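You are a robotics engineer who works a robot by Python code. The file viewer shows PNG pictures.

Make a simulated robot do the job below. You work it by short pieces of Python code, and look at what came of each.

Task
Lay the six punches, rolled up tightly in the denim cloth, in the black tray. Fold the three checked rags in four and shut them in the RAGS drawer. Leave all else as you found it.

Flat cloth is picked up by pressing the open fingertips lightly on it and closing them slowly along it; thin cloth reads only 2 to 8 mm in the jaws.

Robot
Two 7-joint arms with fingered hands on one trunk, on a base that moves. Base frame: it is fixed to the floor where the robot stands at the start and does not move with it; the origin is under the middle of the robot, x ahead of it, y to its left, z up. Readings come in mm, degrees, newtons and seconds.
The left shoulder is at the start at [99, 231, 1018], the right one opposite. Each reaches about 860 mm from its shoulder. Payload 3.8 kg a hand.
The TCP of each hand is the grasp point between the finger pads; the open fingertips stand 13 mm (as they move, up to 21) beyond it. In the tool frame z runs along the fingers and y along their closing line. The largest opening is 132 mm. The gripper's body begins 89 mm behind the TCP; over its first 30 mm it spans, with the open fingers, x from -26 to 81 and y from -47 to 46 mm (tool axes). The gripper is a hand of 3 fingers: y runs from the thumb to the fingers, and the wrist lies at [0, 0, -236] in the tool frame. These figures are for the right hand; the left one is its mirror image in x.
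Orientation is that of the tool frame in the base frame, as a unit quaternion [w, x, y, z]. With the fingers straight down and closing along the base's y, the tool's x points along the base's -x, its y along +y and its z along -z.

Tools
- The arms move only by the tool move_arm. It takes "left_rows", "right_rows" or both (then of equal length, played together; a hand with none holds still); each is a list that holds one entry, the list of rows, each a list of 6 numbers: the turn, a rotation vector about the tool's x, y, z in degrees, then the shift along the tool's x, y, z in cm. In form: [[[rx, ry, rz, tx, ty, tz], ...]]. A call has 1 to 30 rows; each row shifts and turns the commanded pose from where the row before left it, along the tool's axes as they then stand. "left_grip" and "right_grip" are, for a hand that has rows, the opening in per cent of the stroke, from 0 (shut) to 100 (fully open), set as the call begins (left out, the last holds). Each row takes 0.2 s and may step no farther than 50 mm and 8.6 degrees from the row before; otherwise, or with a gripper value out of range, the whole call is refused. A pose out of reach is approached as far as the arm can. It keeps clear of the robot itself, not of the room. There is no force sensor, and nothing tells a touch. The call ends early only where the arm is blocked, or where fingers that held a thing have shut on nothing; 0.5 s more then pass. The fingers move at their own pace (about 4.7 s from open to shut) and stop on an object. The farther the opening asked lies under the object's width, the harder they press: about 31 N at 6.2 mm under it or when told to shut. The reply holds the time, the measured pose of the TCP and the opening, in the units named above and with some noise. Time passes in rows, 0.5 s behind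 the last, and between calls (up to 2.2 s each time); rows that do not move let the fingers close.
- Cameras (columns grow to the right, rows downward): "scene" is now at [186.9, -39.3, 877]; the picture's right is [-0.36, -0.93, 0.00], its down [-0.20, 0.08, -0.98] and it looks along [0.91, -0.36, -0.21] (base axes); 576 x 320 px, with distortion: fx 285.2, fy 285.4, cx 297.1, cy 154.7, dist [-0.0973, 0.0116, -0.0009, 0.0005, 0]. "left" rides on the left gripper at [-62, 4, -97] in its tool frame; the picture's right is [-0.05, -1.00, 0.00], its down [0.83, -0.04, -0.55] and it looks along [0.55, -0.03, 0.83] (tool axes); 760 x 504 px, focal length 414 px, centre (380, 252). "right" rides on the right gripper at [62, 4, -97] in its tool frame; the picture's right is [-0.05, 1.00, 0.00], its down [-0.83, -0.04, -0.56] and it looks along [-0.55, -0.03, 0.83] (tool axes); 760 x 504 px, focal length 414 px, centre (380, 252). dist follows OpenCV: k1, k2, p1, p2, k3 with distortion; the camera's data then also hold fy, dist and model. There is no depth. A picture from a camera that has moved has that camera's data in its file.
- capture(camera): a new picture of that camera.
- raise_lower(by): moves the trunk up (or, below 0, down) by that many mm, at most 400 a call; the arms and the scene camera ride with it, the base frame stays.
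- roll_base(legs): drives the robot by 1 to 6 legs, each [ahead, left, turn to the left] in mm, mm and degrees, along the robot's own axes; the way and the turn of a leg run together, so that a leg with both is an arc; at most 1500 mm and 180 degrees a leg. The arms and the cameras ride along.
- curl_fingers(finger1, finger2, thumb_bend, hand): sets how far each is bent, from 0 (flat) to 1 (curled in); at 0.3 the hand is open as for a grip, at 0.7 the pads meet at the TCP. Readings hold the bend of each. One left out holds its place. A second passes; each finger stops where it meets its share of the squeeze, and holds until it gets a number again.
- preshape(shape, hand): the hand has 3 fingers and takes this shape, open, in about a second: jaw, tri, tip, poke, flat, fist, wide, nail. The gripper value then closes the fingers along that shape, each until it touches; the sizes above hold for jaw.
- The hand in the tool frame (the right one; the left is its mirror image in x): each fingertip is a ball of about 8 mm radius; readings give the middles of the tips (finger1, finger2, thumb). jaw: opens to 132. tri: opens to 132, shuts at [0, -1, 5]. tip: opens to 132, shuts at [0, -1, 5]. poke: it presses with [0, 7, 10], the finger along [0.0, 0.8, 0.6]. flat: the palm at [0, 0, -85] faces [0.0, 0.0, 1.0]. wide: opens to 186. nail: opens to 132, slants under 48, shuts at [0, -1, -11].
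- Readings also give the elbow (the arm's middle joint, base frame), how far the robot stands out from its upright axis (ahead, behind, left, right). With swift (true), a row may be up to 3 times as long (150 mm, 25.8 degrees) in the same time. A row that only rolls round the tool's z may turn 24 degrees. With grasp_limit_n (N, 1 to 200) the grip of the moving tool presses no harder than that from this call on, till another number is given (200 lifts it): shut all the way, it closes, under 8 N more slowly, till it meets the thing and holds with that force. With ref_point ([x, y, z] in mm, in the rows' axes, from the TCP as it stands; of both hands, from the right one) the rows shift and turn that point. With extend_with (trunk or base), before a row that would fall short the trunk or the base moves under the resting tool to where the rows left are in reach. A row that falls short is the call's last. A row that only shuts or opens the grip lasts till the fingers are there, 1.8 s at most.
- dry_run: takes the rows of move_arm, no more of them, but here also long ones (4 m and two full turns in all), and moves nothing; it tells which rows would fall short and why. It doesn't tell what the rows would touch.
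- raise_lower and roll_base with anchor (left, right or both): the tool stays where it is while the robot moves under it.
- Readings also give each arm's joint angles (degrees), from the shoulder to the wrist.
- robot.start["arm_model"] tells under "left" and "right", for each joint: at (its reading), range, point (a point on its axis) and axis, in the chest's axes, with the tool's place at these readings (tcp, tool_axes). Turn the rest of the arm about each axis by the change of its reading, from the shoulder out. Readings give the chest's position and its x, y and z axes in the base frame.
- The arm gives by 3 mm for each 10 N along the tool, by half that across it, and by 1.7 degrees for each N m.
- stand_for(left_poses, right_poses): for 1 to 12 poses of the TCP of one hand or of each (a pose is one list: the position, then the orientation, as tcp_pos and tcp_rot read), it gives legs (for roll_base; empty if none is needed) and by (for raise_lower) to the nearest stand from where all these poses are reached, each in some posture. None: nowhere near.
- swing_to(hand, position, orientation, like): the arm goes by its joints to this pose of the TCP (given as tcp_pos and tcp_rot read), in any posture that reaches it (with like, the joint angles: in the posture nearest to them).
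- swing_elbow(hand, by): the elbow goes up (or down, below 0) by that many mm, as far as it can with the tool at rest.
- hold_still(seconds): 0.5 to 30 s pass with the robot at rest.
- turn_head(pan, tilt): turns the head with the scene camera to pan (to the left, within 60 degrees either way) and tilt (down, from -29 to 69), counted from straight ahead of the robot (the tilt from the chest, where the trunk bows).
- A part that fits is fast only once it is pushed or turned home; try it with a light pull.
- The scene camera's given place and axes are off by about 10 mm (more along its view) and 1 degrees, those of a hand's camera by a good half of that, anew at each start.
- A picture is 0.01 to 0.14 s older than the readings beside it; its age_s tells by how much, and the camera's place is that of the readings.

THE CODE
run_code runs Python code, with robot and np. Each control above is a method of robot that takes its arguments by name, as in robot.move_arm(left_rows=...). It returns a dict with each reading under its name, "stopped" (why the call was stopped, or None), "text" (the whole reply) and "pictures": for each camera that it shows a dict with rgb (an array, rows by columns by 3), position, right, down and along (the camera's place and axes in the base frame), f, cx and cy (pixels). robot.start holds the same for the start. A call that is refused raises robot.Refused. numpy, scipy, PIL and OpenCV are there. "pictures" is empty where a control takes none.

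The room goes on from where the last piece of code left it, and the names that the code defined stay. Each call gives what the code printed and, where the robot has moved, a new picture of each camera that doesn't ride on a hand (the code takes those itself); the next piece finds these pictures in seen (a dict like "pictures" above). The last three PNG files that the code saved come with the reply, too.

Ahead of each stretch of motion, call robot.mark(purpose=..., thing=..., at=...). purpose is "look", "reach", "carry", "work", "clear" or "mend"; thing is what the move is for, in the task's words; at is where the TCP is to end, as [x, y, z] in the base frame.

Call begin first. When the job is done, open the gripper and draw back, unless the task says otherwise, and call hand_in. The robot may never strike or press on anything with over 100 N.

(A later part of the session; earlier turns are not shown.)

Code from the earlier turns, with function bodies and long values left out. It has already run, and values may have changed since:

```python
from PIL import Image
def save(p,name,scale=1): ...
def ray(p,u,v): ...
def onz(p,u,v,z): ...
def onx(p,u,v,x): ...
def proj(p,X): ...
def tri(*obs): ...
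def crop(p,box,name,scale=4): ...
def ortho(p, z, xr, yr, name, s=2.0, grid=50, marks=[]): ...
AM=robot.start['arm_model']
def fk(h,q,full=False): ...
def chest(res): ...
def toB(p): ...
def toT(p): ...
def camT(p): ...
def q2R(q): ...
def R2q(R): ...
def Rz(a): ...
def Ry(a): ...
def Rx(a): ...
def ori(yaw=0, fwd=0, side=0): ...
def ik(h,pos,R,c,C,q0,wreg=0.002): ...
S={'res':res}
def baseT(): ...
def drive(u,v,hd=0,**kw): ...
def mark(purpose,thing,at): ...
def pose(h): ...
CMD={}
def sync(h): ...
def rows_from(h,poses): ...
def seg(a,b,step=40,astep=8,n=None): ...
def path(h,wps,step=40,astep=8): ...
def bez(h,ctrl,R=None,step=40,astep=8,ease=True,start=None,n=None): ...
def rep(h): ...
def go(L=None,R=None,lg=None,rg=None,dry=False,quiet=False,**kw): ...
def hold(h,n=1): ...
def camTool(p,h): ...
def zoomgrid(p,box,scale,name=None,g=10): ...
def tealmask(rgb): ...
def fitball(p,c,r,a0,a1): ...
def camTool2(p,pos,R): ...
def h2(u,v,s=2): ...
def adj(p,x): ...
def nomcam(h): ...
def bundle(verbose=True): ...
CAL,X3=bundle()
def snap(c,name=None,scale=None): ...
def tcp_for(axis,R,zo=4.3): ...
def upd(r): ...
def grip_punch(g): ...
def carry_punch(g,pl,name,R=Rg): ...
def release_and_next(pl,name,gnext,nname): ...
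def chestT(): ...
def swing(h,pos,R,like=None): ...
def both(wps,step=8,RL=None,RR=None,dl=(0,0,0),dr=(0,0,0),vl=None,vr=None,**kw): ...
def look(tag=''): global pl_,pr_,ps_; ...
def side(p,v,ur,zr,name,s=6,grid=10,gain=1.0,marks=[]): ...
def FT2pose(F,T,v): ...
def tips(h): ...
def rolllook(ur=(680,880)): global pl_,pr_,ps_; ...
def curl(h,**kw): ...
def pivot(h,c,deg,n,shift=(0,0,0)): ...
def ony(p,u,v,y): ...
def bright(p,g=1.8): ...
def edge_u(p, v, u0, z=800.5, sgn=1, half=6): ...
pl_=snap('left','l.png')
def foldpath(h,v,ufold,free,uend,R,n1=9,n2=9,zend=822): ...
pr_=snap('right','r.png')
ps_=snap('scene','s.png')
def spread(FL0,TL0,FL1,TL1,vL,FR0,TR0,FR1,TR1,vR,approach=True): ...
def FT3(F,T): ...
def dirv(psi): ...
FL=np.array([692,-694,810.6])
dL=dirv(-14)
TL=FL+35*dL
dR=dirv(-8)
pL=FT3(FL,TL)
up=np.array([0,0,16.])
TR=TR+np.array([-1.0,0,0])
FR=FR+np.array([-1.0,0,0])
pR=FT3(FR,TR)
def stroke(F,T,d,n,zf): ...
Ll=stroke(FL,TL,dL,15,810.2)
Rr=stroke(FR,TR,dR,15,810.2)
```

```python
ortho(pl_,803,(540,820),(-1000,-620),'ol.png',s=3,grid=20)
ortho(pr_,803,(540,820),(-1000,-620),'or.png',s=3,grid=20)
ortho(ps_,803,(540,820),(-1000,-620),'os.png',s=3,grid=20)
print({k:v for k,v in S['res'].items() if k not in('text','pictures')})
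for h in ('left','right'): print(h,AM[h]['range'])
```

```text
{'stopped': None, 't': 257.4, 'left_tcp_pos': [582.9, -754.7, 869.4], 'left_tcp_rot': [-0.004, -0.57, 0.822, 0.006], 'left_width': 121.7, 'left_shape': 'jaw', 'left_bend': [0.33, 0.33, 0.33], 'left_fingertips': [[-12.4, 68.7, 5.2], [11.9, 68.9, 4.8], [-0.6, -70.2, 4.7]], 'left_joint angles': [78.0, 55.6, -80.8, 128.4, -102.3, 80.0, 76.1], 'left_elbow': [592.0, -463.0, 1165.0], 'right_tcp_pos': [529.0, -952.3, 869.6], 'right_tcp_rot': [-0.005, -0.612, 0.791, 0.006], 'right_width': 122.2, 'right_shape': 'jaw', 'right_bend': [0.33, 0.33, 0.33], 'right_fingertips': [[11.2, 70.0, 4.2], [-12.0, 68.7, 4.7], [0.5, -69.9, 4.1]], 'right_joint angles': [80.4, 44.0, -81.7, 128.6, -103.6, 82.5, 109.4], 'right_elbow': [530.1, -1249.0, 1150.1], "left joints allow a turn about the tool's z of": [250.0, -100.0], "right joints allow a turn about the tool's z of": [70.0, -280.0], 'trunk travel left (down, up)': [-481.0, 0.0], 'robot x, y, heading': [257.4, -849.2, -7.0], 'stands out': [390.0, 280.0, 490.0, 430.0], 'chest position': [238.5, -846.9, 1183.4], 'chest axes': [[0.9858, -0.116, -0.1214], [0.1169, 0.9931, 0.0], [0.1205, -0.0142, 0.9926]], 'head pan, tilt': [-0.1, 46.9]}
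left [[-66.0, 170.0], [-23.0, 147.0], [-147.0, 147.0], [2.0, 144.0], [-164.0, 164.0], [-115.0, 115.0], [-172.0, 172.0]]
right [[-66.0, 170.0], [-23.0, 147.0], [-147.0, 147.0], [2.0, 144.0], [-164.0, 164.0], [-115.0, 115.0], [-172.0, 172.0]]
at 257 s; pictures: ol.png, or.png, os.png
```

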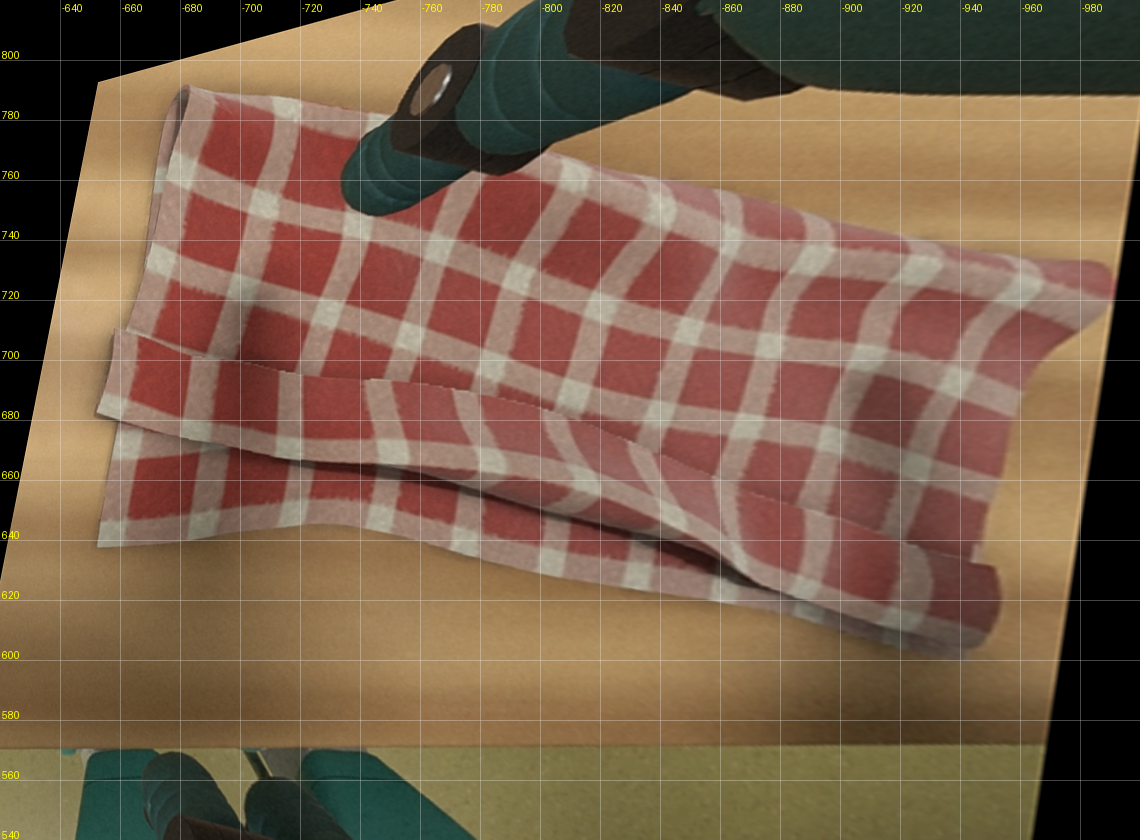

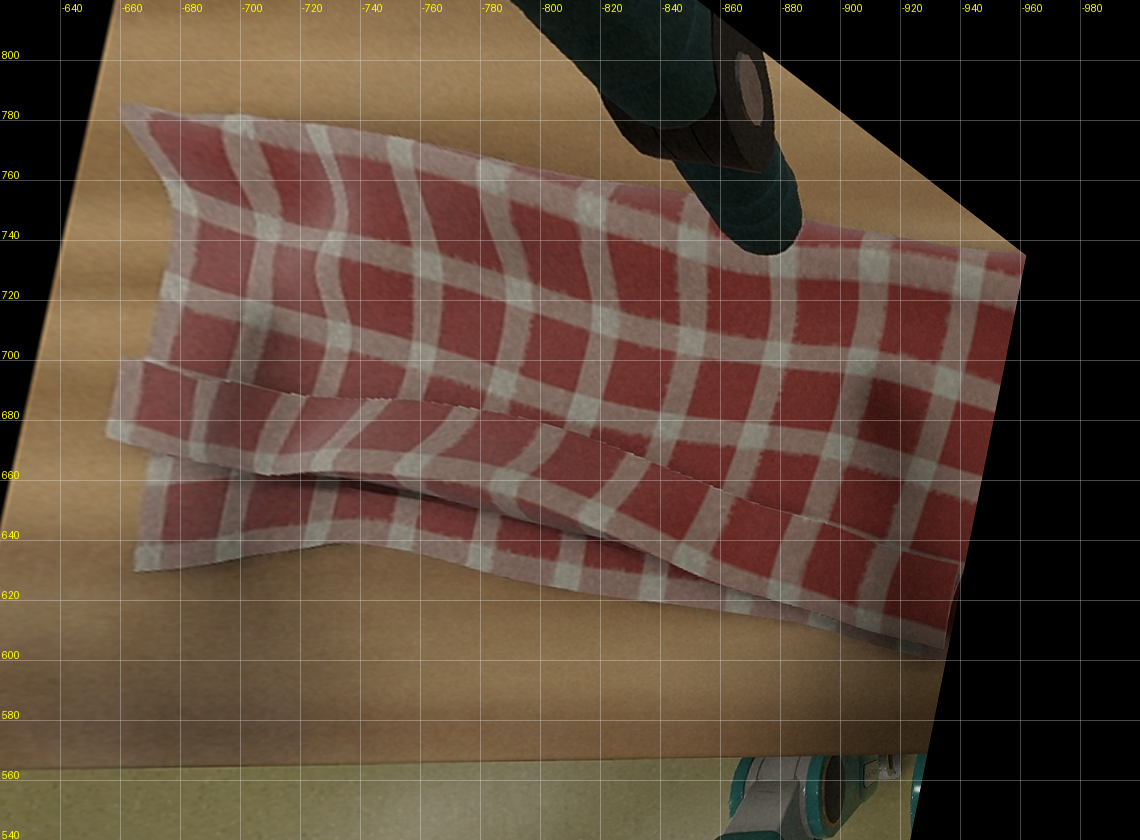

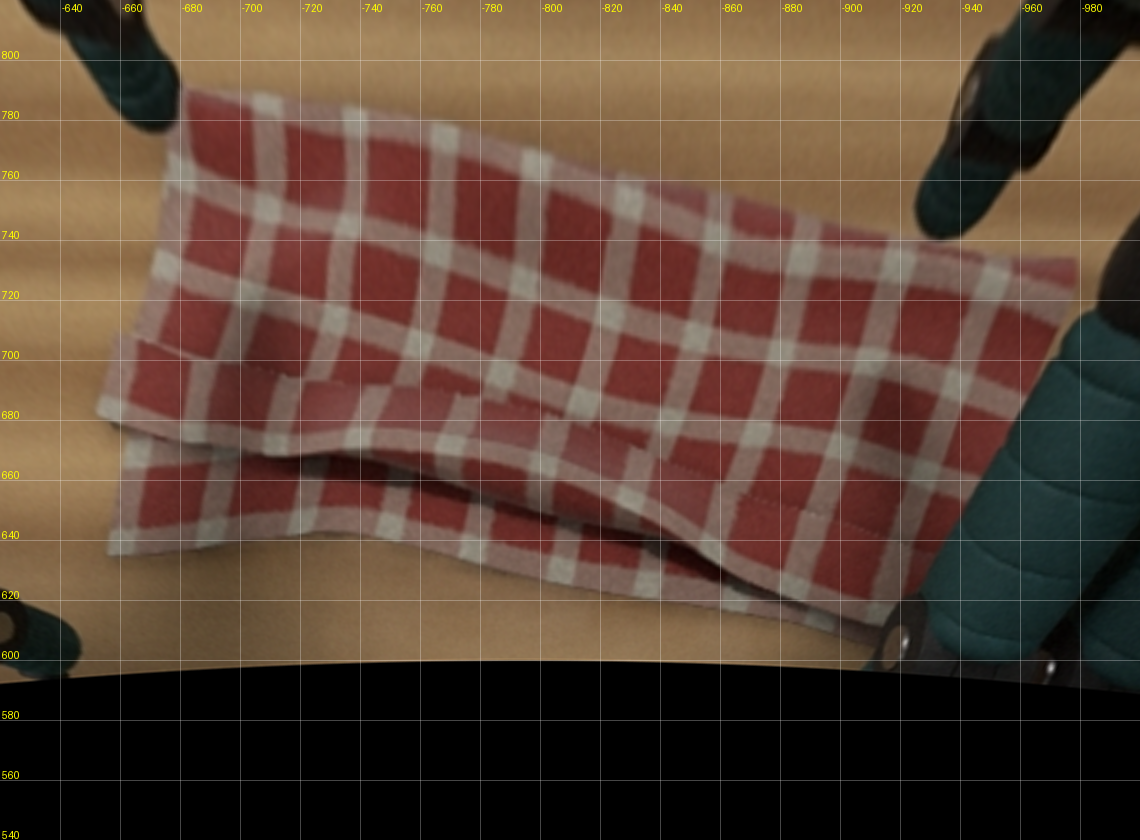

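```python
def press(T,psi,d=49,dz=0):
    T=np.array(T,float); F=T-dirv(psi)*d; F[2]+=dz
    return FT3(F,T)
zt=809.8
aL=press([764,-715,zt],-12); aR=press([714,-915,zt],-12)
# end: line of thumbs square to the edge
Ld=np.linalg.norm([50,200]); print(Ld)
bL=press([606,-708,zt],4,dz=1); bR=press([622,-913.5,zt],4,dz=0.5)
print(aL[0],aR[0],bL[0],bR[0])
Ll=bez('left',[aL[0]+[0,0,45],aL[0]],aL[1],n=16); Rr=bez('right',[aR[0]+[0,0,45],aR[0]],aR[1],n=16)
go(L=Ll+seg(aL,bL,n=14),R=Rr+seg(aR,bR,n=14),dry=True)
```

```text
206.15528128088303
[ 739.8 -709.9  814.8] [ 689.8 -909.9  814.8] [ 581.4 -709.7  815.3] [ 597.3 -915.2  815.1]
every row is in reach
left fingertips at the last pose, as now bent (base frame): [[432.0, -754.0, 812.0], [431.0, -778.0, 812.0], [570.0, -772.0, 807.0]]
right fingertips at the last pose, as now bent (base frame): [[425.0, -985.0, 812.0], [426.0, -961.0, 812.0], [564.0, -978.0, 808.0]]
at 257 s; pictures: scene
```

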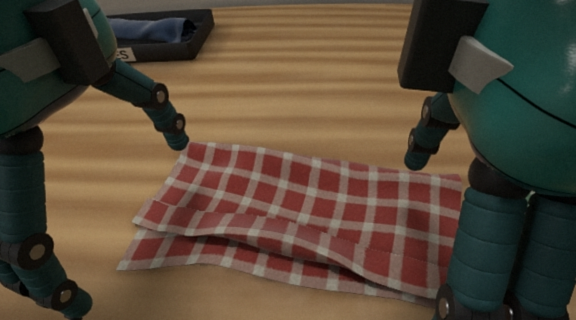

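```python
bL=press([603,-708,zt],5,dz=1); bR=press([613,-913.9,zt],5,dz=1)
mark('mend','red rag hem',bL[0])
u8=np.array([0,0,14.])
go(L=bez('left',[aL[0]+[0,0,50],aL[0]+u8],aL[1],n=15),R=bez('right',[aR[0]+[0,0,50],aR[0]+u8],aR[1],n=15),lg=32,rg=32,quiet=True)
Ll=seg(CMD['left'],aL,n=3)+[aL]+seg(aL,bL,n=14); Rr=seg(CMD['right'],aR,n=3)+[aR]+seg(aR,bR,n=14)
go(L=Ll,R=Rr)
print(tips('left'),tips('right'))
look()
```

```text
left at [ 578.5 -710.1  815.4] err [0.1 0.  0.1] rot err [-0.1 -0.5 -0.2] w 22.6 q [69, 47, -86, 136, -116, 82, 110]
right at [ 590.5 -915.8  816. ] err [2.  0.2 0.7] rot err [ 0.  -0.5 -0.2] w 32.0 q [74, 46, -89, 133, -113, 79, 100]
[[ 559.4 -698.7  810.9]
 [ 562.1 -722.9  811.5]
 [ 598.2 -708.7  810.3]] [[ 567.6 -930.5  812.1]
 [ 565.8 -907.   811.3]
 [ 615.5 -913.   810.9]]
at 266 s; pictures: scene, l.png, r.png, s.png
```

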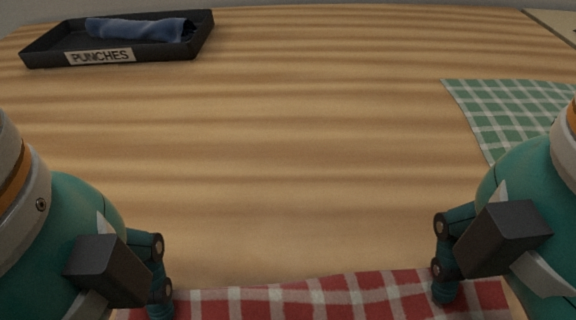

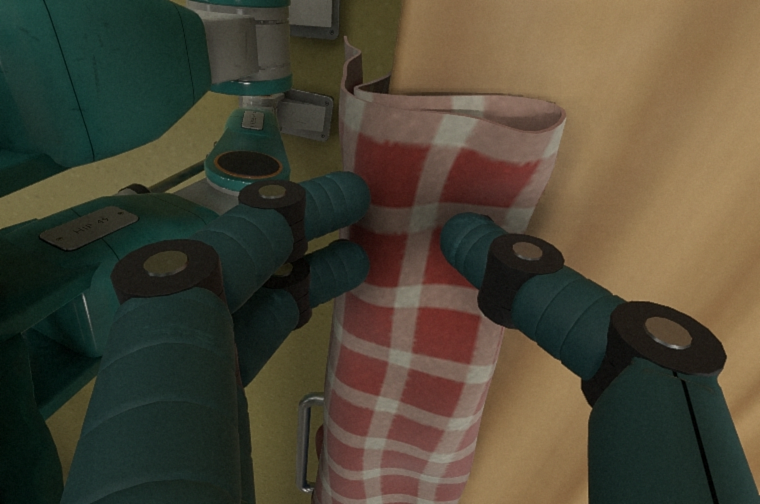

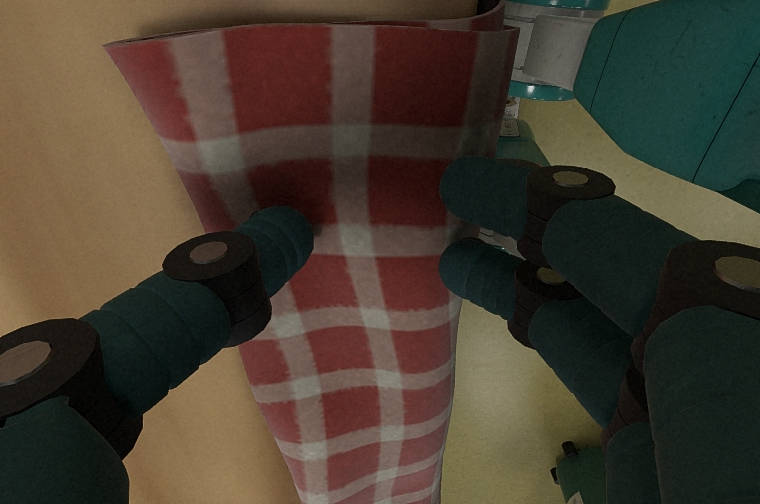

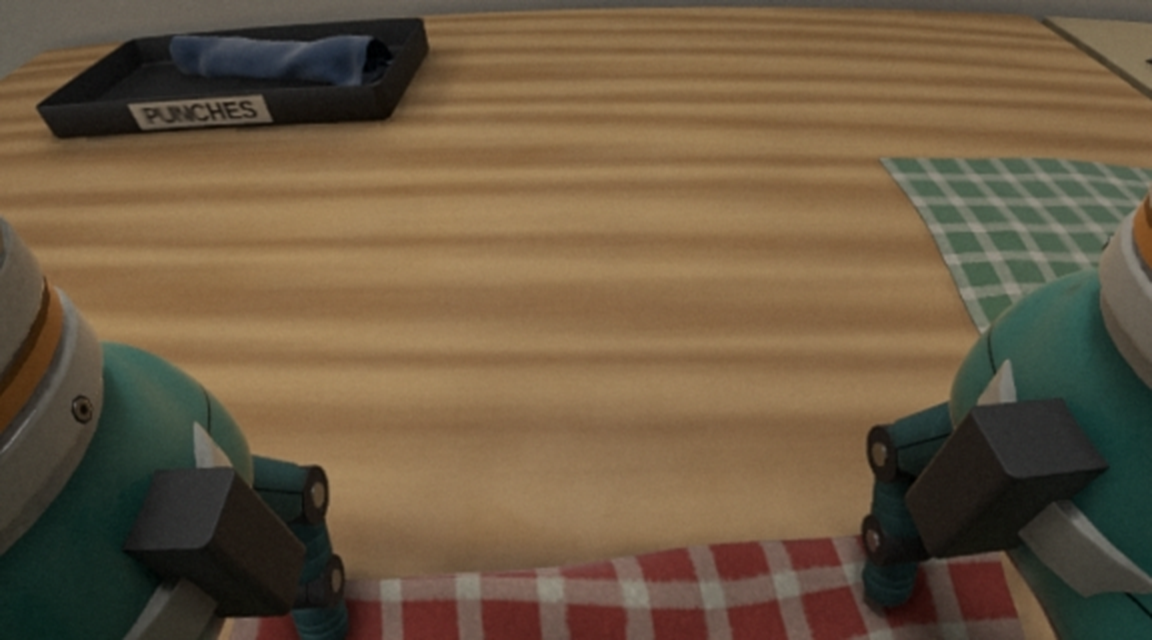

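```python
crop(pl_,(290,10,430,150),'cl.png',6)
im=Image.fromarray(pr_['rgb']).crop((420,0,560,100)).resize((840,600),Image.BICUBIC); im=Image.fromarray((255*(np.array(im)/255.)**0.6).astype(np.uint8)); im.save('cr.png')
side(pl_,-678,(500,660),(690,830),'sl.png',s=6,gain=1.4)
print(pl_['position'],pr_['position'])
```

```text
[ 567.8 -646.4  917. ] [ 592.9 -972.5  903.3]
at 266 s; pictures: cl.png, cr.png, sl.png
```

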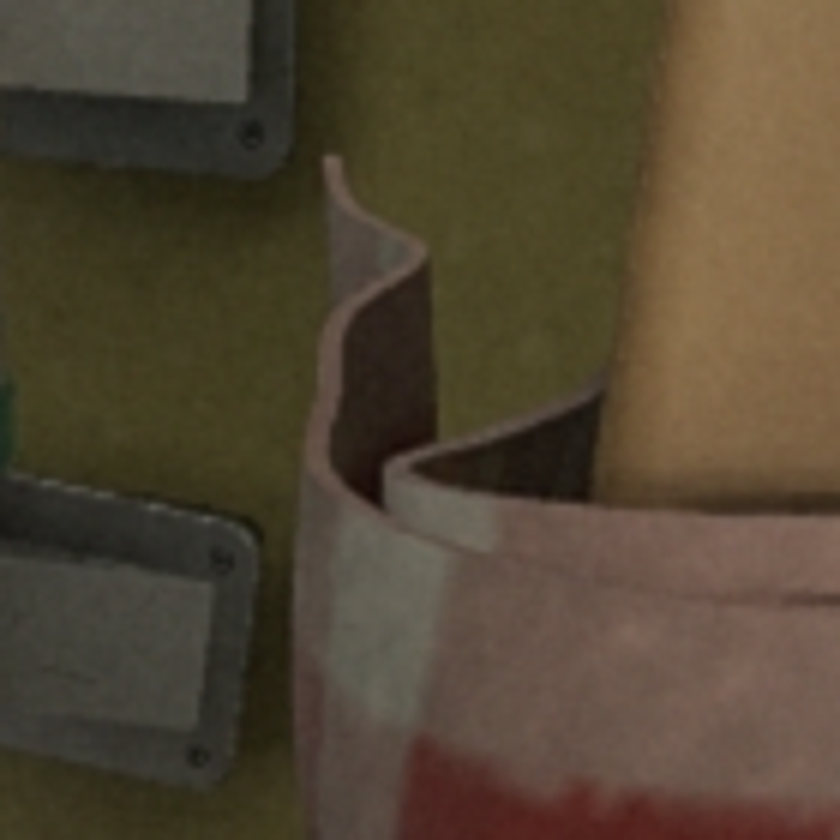

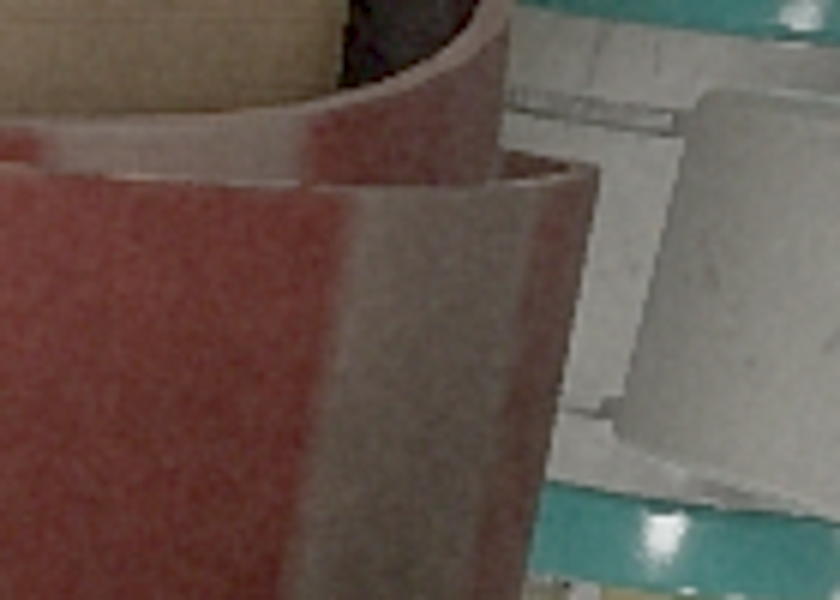

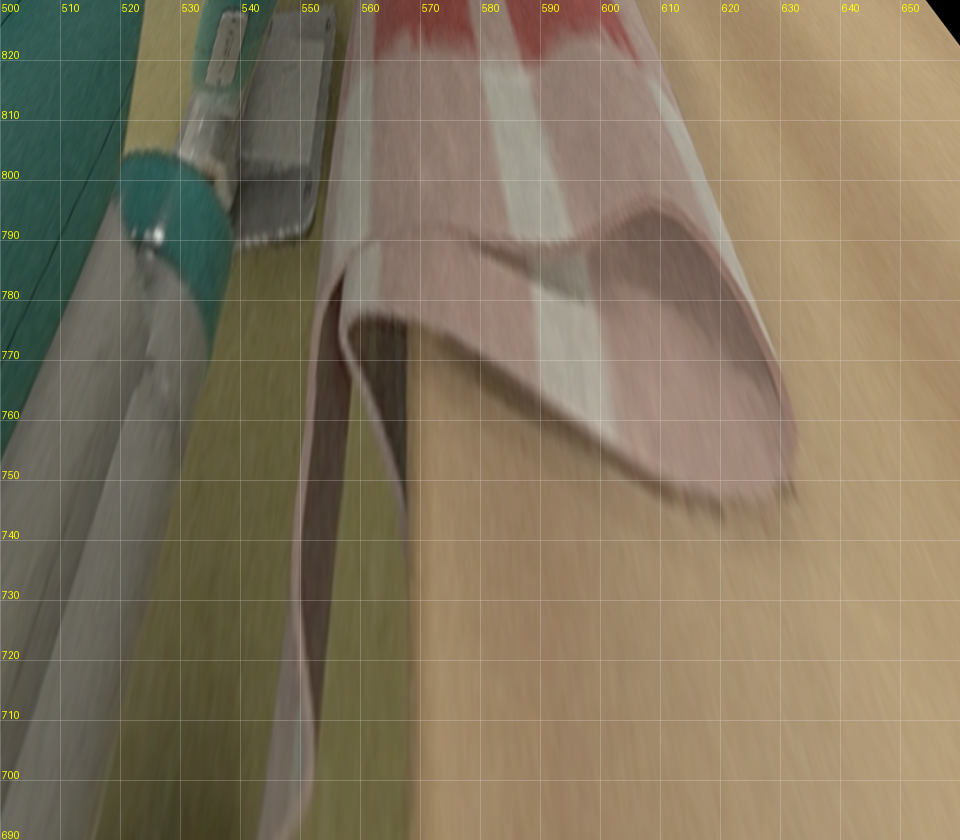

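```python
b2L=press([603,-708,zt-0.3],5,dz=3.5); b2R=press([613,-913.9,zt-0.3],5,dz=3.5)
cL=press([748,-708,zt-0.3],-2,dz=3.5); cR=press([738,-913.9,zt-0.3],-2,dz=3.5)
mark('mend','red rag',cL[0])
Ll=[b2L]+seg(b2L,cL,n=14); Rr=[b2R]+seg(b2R,cR,n=14)
for dz in (0,10,30,55,80):
    Ll.append((cL[0]+[0,0,dz],cL[1])); Rr.append((cR[0]+[0,0,dz],cR[1]))
go(L=Ll,R=Rr)
look()
ortho(ps_,803,(540,820),(-1000,-620),'os.png',s=3,grid=20)
```

```text
left at [ 724.  -707.7  895.5] err [ 0.4 -0.6 -0.8] rot err [-0.  -0.3 -0.1] w 31.2 q [81, 50, -76, 111, -91, 84, 76]
right at [ 715.1 -912.9  896.7] err [1.5 0.1 0.4] rot err [-0.1 -0.4 -0.1] w 32.5 q [84, 48, -79, 112, -90, 82, 82]
at 270 s; pictures: scene, r.png, s.png, os.png
```

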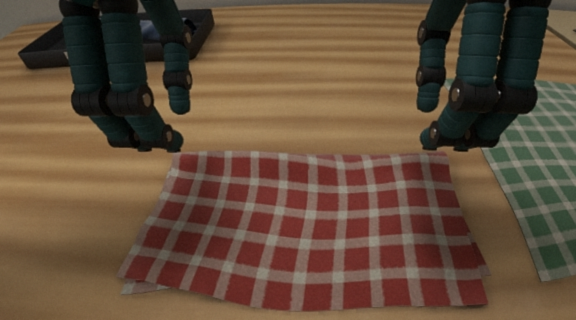

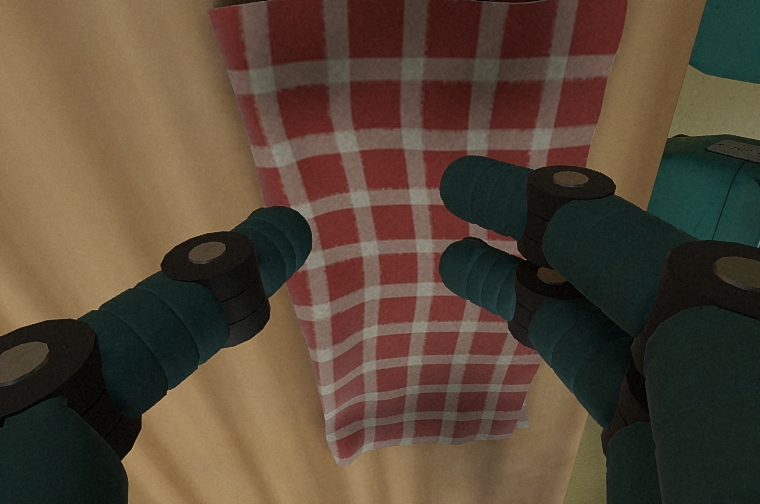

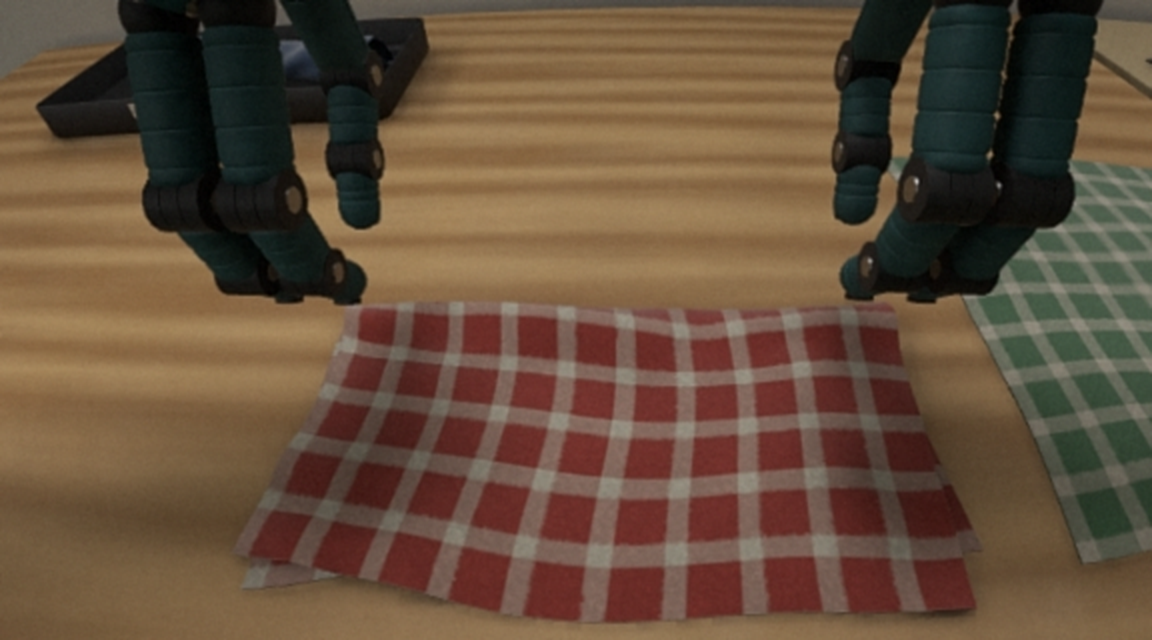

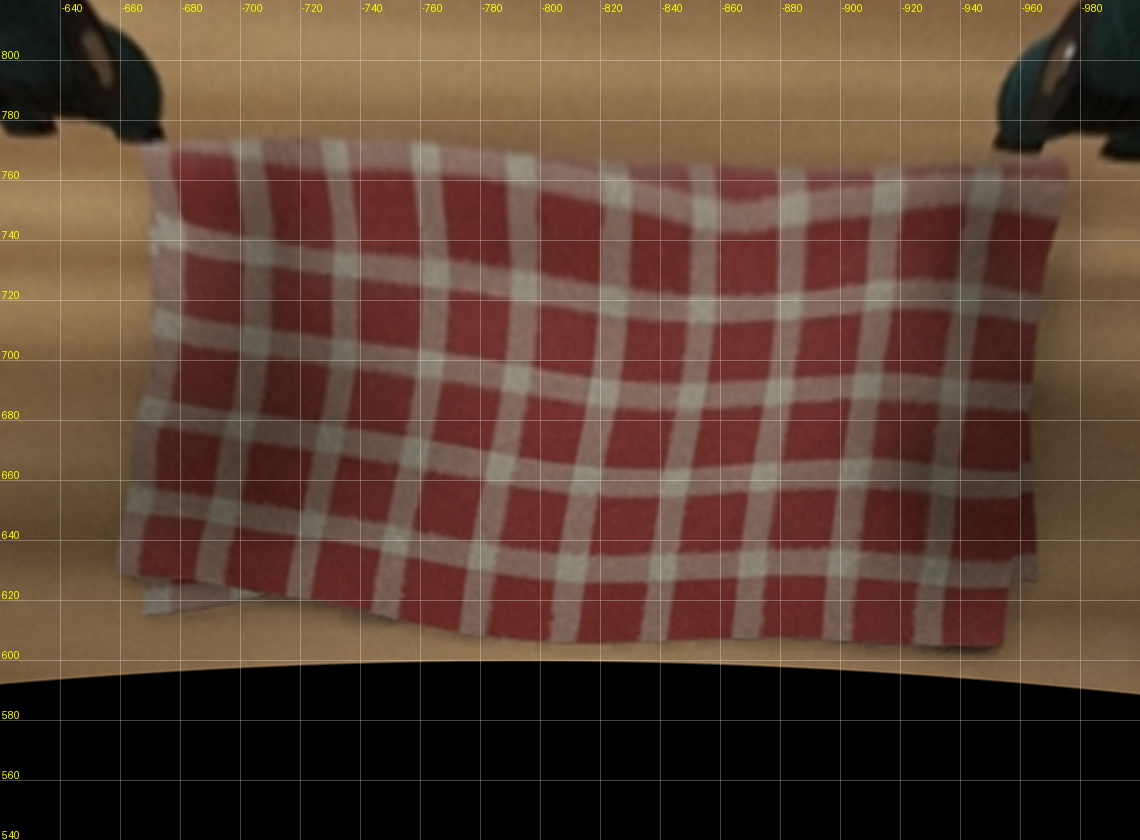

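```python
p0=adj(camT(robot.start['pictures']['scene']),CAL['scene'])
save(p0,'s0.png',2)
print(p0['position'],p0['along'])
for nm,px in [('a',(300,400))]: pass
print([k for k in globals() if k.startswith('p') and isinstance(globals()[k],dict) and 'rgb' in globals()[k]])
print(robot.start['stands out'])
```

```text
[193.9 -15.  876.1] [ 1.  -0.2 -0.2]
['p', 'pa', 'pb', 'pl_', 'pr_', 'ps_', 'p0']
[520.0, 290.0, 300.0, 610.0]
at 270 s; pictures: s0.png
```

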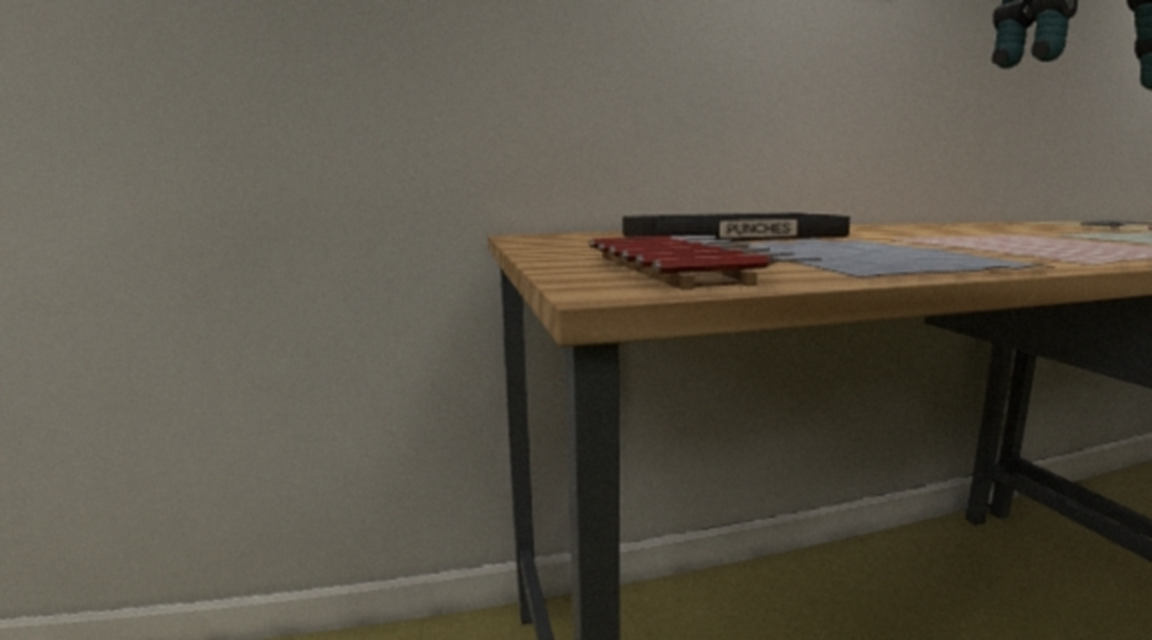

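```python
mark('reach','green rag',[610,-1067,896])
r=drive(240,-1172,0); print(r['stopped'])
sync('left');sync('right')
look()
print(ps_['position'])
```

```text
base [  238.6 -1155.5     0.5]
None
[  438.  -1152.8  1029.4]
at 273 s; pictures: scene, l.png, r.png, s.png
```

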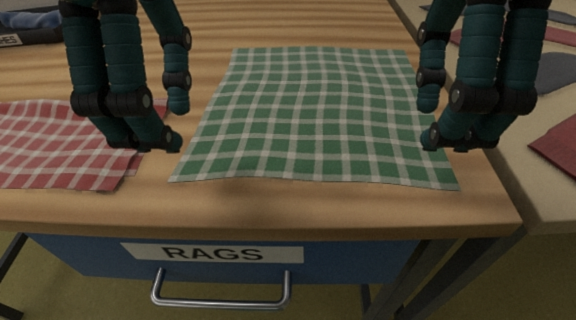

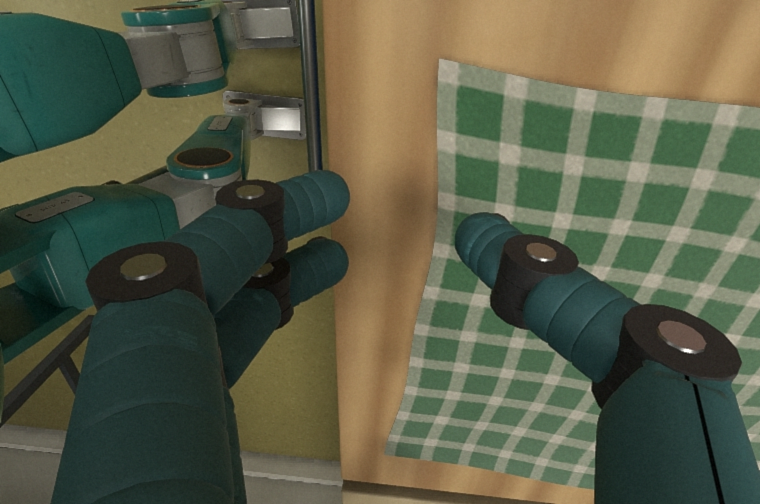

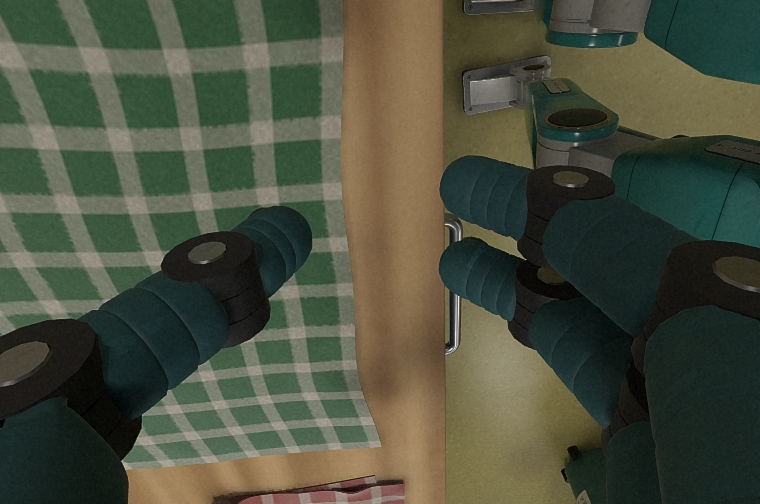

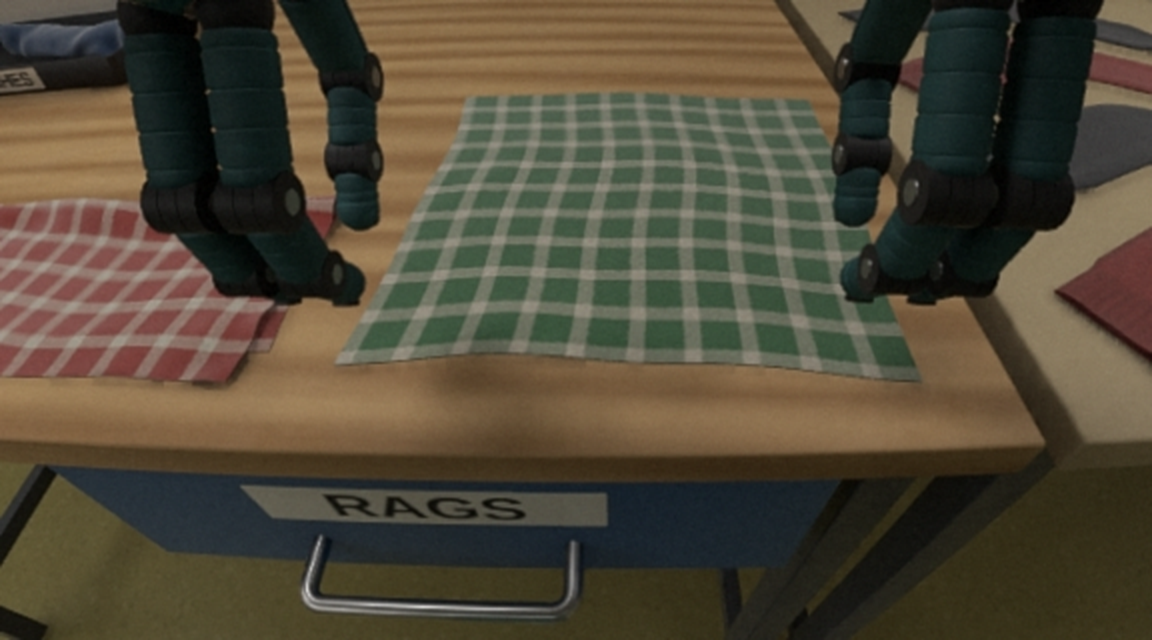

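```python
pD_s,pD_l,pD_r=ps_,pl_,pr_
ortho(ps_,801,(540,960),(-1400,-960),'os.png',s=2.5,grid=20)
zoomgrid(ps_,(130,240,330,320),5,'zh.png')
zoomgrid(pr_,(430,195,490,370),5,'zr.png')
```

```text
at 273 s; pictures: os.png, zh.png, zr.png
```

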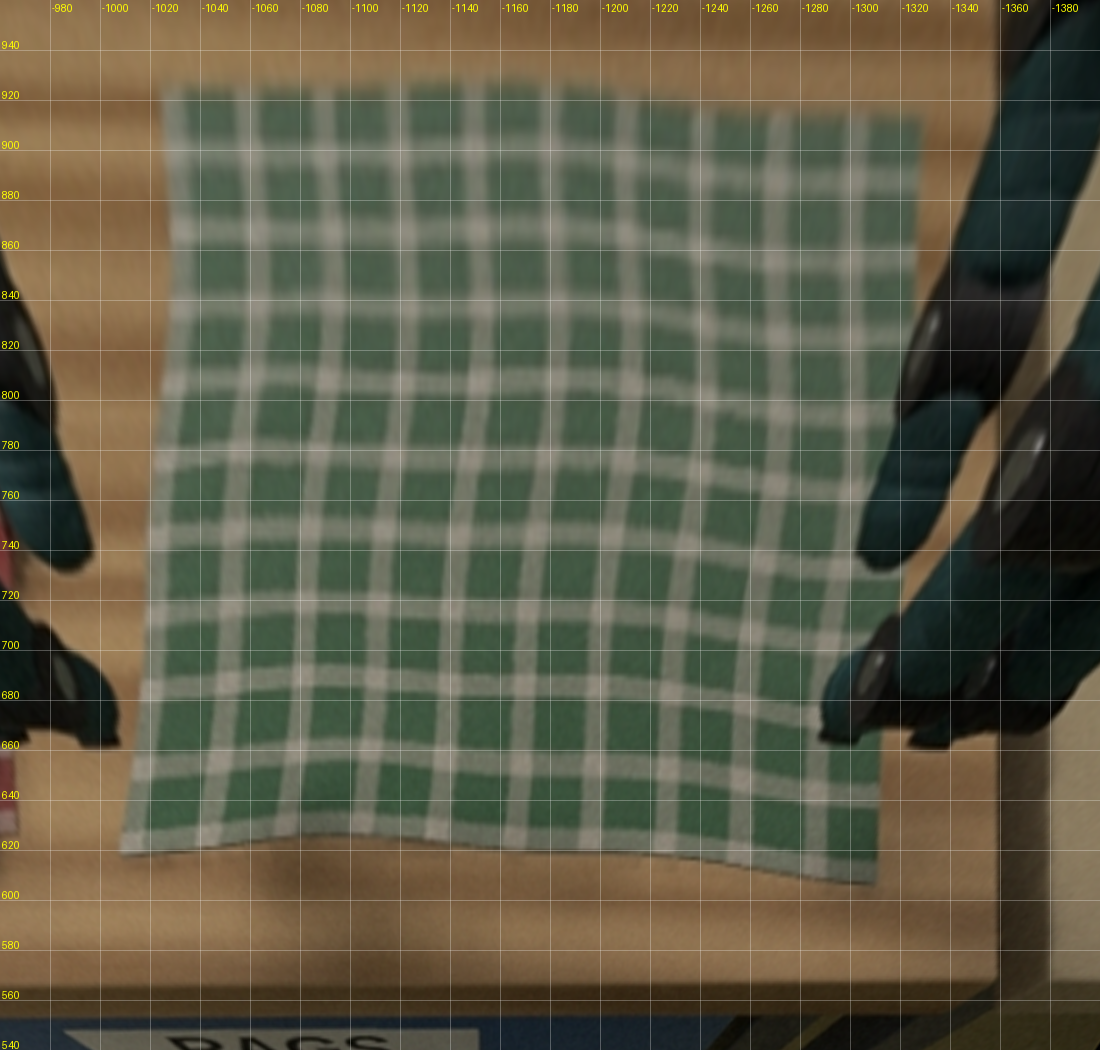

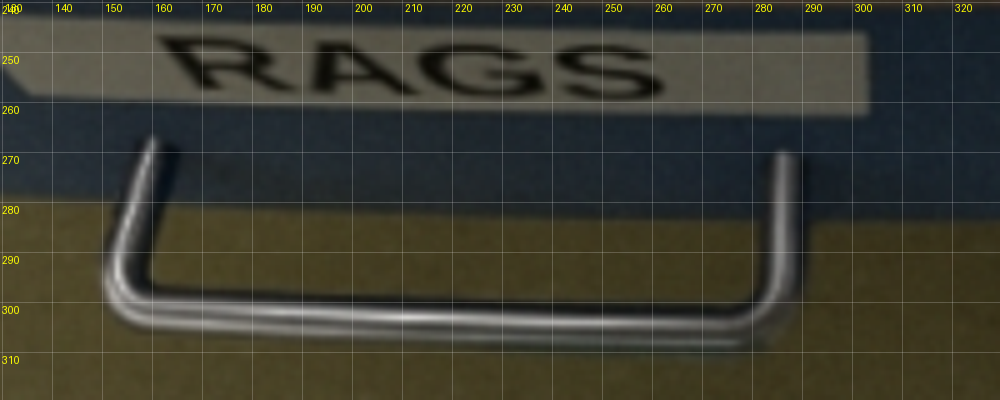

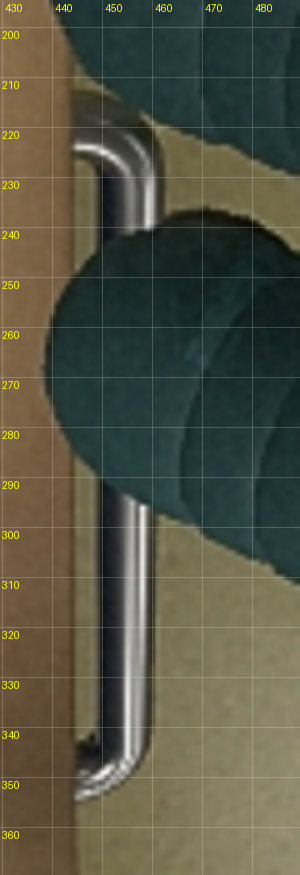

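```python
Hr=tri((ps_,284,302),(pr_,453,222)); Hl=tri((ps_,156,298),(pr_,452,347)); print(Hr,Hl)
zb=(Hr[0][2]+Hl[0][2])/2
pa_=onz(ps_,287,271,zb); pb_=onz(ps_,162,269,zb); print('posts',pa_,pb_)
uf=(pa_[0]+pb_[0])/2
for nm,(a,b) in dict(bl=(166,550),br=(783,567),tl=(55,468),tr=(838,482),lab1=(240,485),lab2=(607,526)).items():
    print(nm,onx(ps_,*h2(a,b),uf))
print('table under edge',onx(ps_,*h2(576,477),566))
```

```text
(array([  533.7, -1130.5,   684.9]), [2.0, 2.0]) (array([ 531.3, -979.9,  685. ]), [3.5, 3.5])
posts [  571.7 -1131.1   684.9] [ 569.7 -973.2  684.9]
bl [ 570.7 -831.8  641.1]
br [  570.7 -1268.3   642.4]
tl [ 570.7 -834.6  761. ]
tr [  570.7 -1268.1   764.8]
lab1 [ 570.7 -950.6  753.5]
lab2 [  570.7 -1151.1   712.8]
table under edge [  566.  -1136.7   781.4]
at 273 s; pictures: none, as the robot has not moved
```

```python
print(baseT(), pl_['position'], pr_['position'])
for nm,p_,px in [('L foot1 toe',pl_,(300,25)),('L foot2 toe',pl_,(303,118)),('R foot2 toe',pr_,(464,92)),('foot2 heel',pl_,(228,112))]:
    print(nm,onz(p_,*px,20))
b=baseT()
for nm,px in [('cap',(203,160)),('knee',(228,215)),('thigh plate',(55,207)),('thigh front',(150,230)),('small',(222,124))]:
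    for off in (-60,-110):
        print(nm,off,ony(pl_,*px,b[1]+off)-[b[0],b[1],0])
for nm,px in [('knee other',(222,60)),('thigh other',(130,70)),('thigh other2',(30,80))]:
    for off in (110,):
        print(nm,off,ony(pl_,*px,b[1]+off)-[b[0],b[1],0])
im=Image.fromarray((255*(pl_['rgb']/255.)**0.6).astype(np.uint8)).crop((0,0,340,504)).resize((680,1008),Image.BICUBIC); im.save('legs.png')
print(robot.start['text'][:1500])
```

```text
(np.float64(238.63818472090273), np.float64(-1155.491266428748), np.float64(0.5)) [ 612.6 -979.4  997.3] [  608.5 -1306.3   983.1]
L foot1 toe [  343.9 -1065.4    20. ]
L foot2 toe [  336.8 -1261.2    20. ]
R foot2 toe [  346.8 -1078.9    20. ]
foot2 heel [  152.5 -1258.3    20. ]
cap -60 [ 55.  -60.  429.7]
cap -110 [ -12.5 -110.   309.6]
knee -60 [160.9 -60.  588.7]
knee -110 [ 115.8 -110.   502.2]
thigh plate -60 [-43.  -60.  602.9]
thigh plate -110 [-131.3 -110.   519.3]
thigh front -60 [ 92.8 -60.  635. ]
thigh front -110 [  33.2 -110.   558.2]
small -60 [  6.9 -60.  250.8]
small -110 [ -70.8 -110.    92.7]
knee other 110 [190.3 110.  602. ]
thigh other 110 [144.  110.  667.9]
thigh other2 110 [104.1 110.  719.3]
t: 0.0
left_tcp_pos: [432.5, -73.2, 1045.0]
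left_tcp_rot: [-0.003, -0.001, 1.0, -0.004]
left_width: 131.8
left_shape: jaw
left_bend: [0.3, 0.3, 0.3]
left_fingertips: [[-11.7, 73.9, 5.2], [11.8, 73.9, 5.3], [0.5, -74.5, 4.2]]
left_joint angles: [153.6, 33.6, -74.3, 76.9, -59.2, 103.8, -7.6]
left_elbow: [369.9, 206.9, 1194.0]
right_tcp_pos: [400.4, -444.2, 958.9]
right_tcp_rot: [-0.001, -0.001, 1.0, 0.002]
right_width: 131.8
right_shape: jaw
right_bend: [0.3, 0.3, 0.3]
right_fingertips: [[12.2, 74.5, 5.0], [-12.1, 74.3, 5.0], [-0.3, -73.9, 4.2]]
right_joint angles: [-45.9, 106.4, 101.4, 101.5, -70.5, 107.8, 116.0]
right_elbow: [137.0, -543.0, 1095.2]
trunk travel left (down, up): [-301.0, 181.0]
robot x, y, heading: [-1.3, 0.6, 0.0]
stands out: [520.0, 290.0, 300.0, 610.0]
chest position: [54.8, 0.0, 1002.4]
chest axes: [[0.8436, 0.0, -0.5369], [0.0, 1.0, 0.0], [0.5369, 0.0, 0.8436]]
head pan, tilt: [-21.3, 12.3]
at 273 s; pictures: legs.png
```

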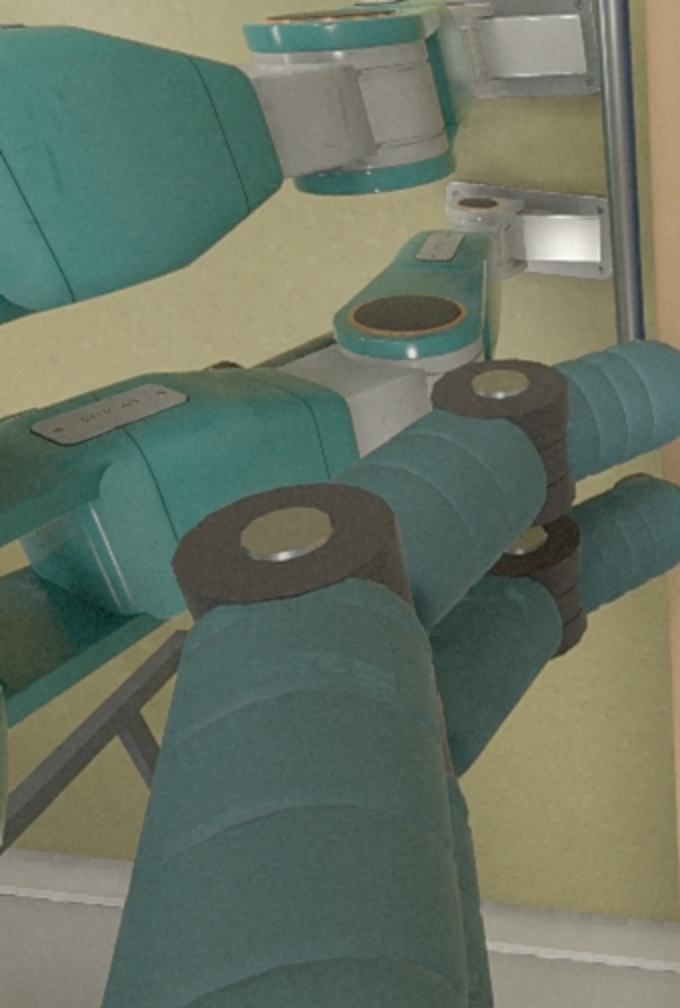

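```python
def pinchpose(c,psi,d=57,z=808.6):
    c=np.array([c[0],c[1],z]); return FT3(c-dirv(psi)*d/2,c+dirv(psi)*d/2)
gL=pinchpose((773,-1058),-2); gR=pinchpose((761,-1283),-4); print(gL[0],gR[0])
mark('reach','green rag',gL[0])
u20=np.array([0,0,22.])
go(L=bez('left',[gL[0]+[-20,0,75],gL[0]+u20],gL[1],n=9),R=bez('right',[gR[0]+[-20,0,75],gR[0]+u20],gR[1],n=9),lg=40,rg=40)
look()
ortho(pl_,801,(690,850),(-1140,-1000),'ol.png',s=4,grid=10,marks=tips('left'))
ortho(pr_,801,(690,850),(-1340,-1200),'or.png',s=4,grid=10,marks=tips('right'))
```

```text
[  772.7 -1058.    813.6] [  760.7 -1283.    813.6]
left at [  773.6 -1057.2   835.6] err [ 0.9  0.8 -0. ] rot err [ 0.1 -0.   0. ] w 38.7 q [82, 32, -78, 66, -95, 79, 48]
right at [  761.2 -1282.1   835.9] err [0.5 0.9 0.3] rot err [ 0.  -0.1  0.2] w 40.0 q [81, 39, -80, 75, -94, 77, 57]
at 276 s; pictures: scene, s.png, ol.png, or.png
```

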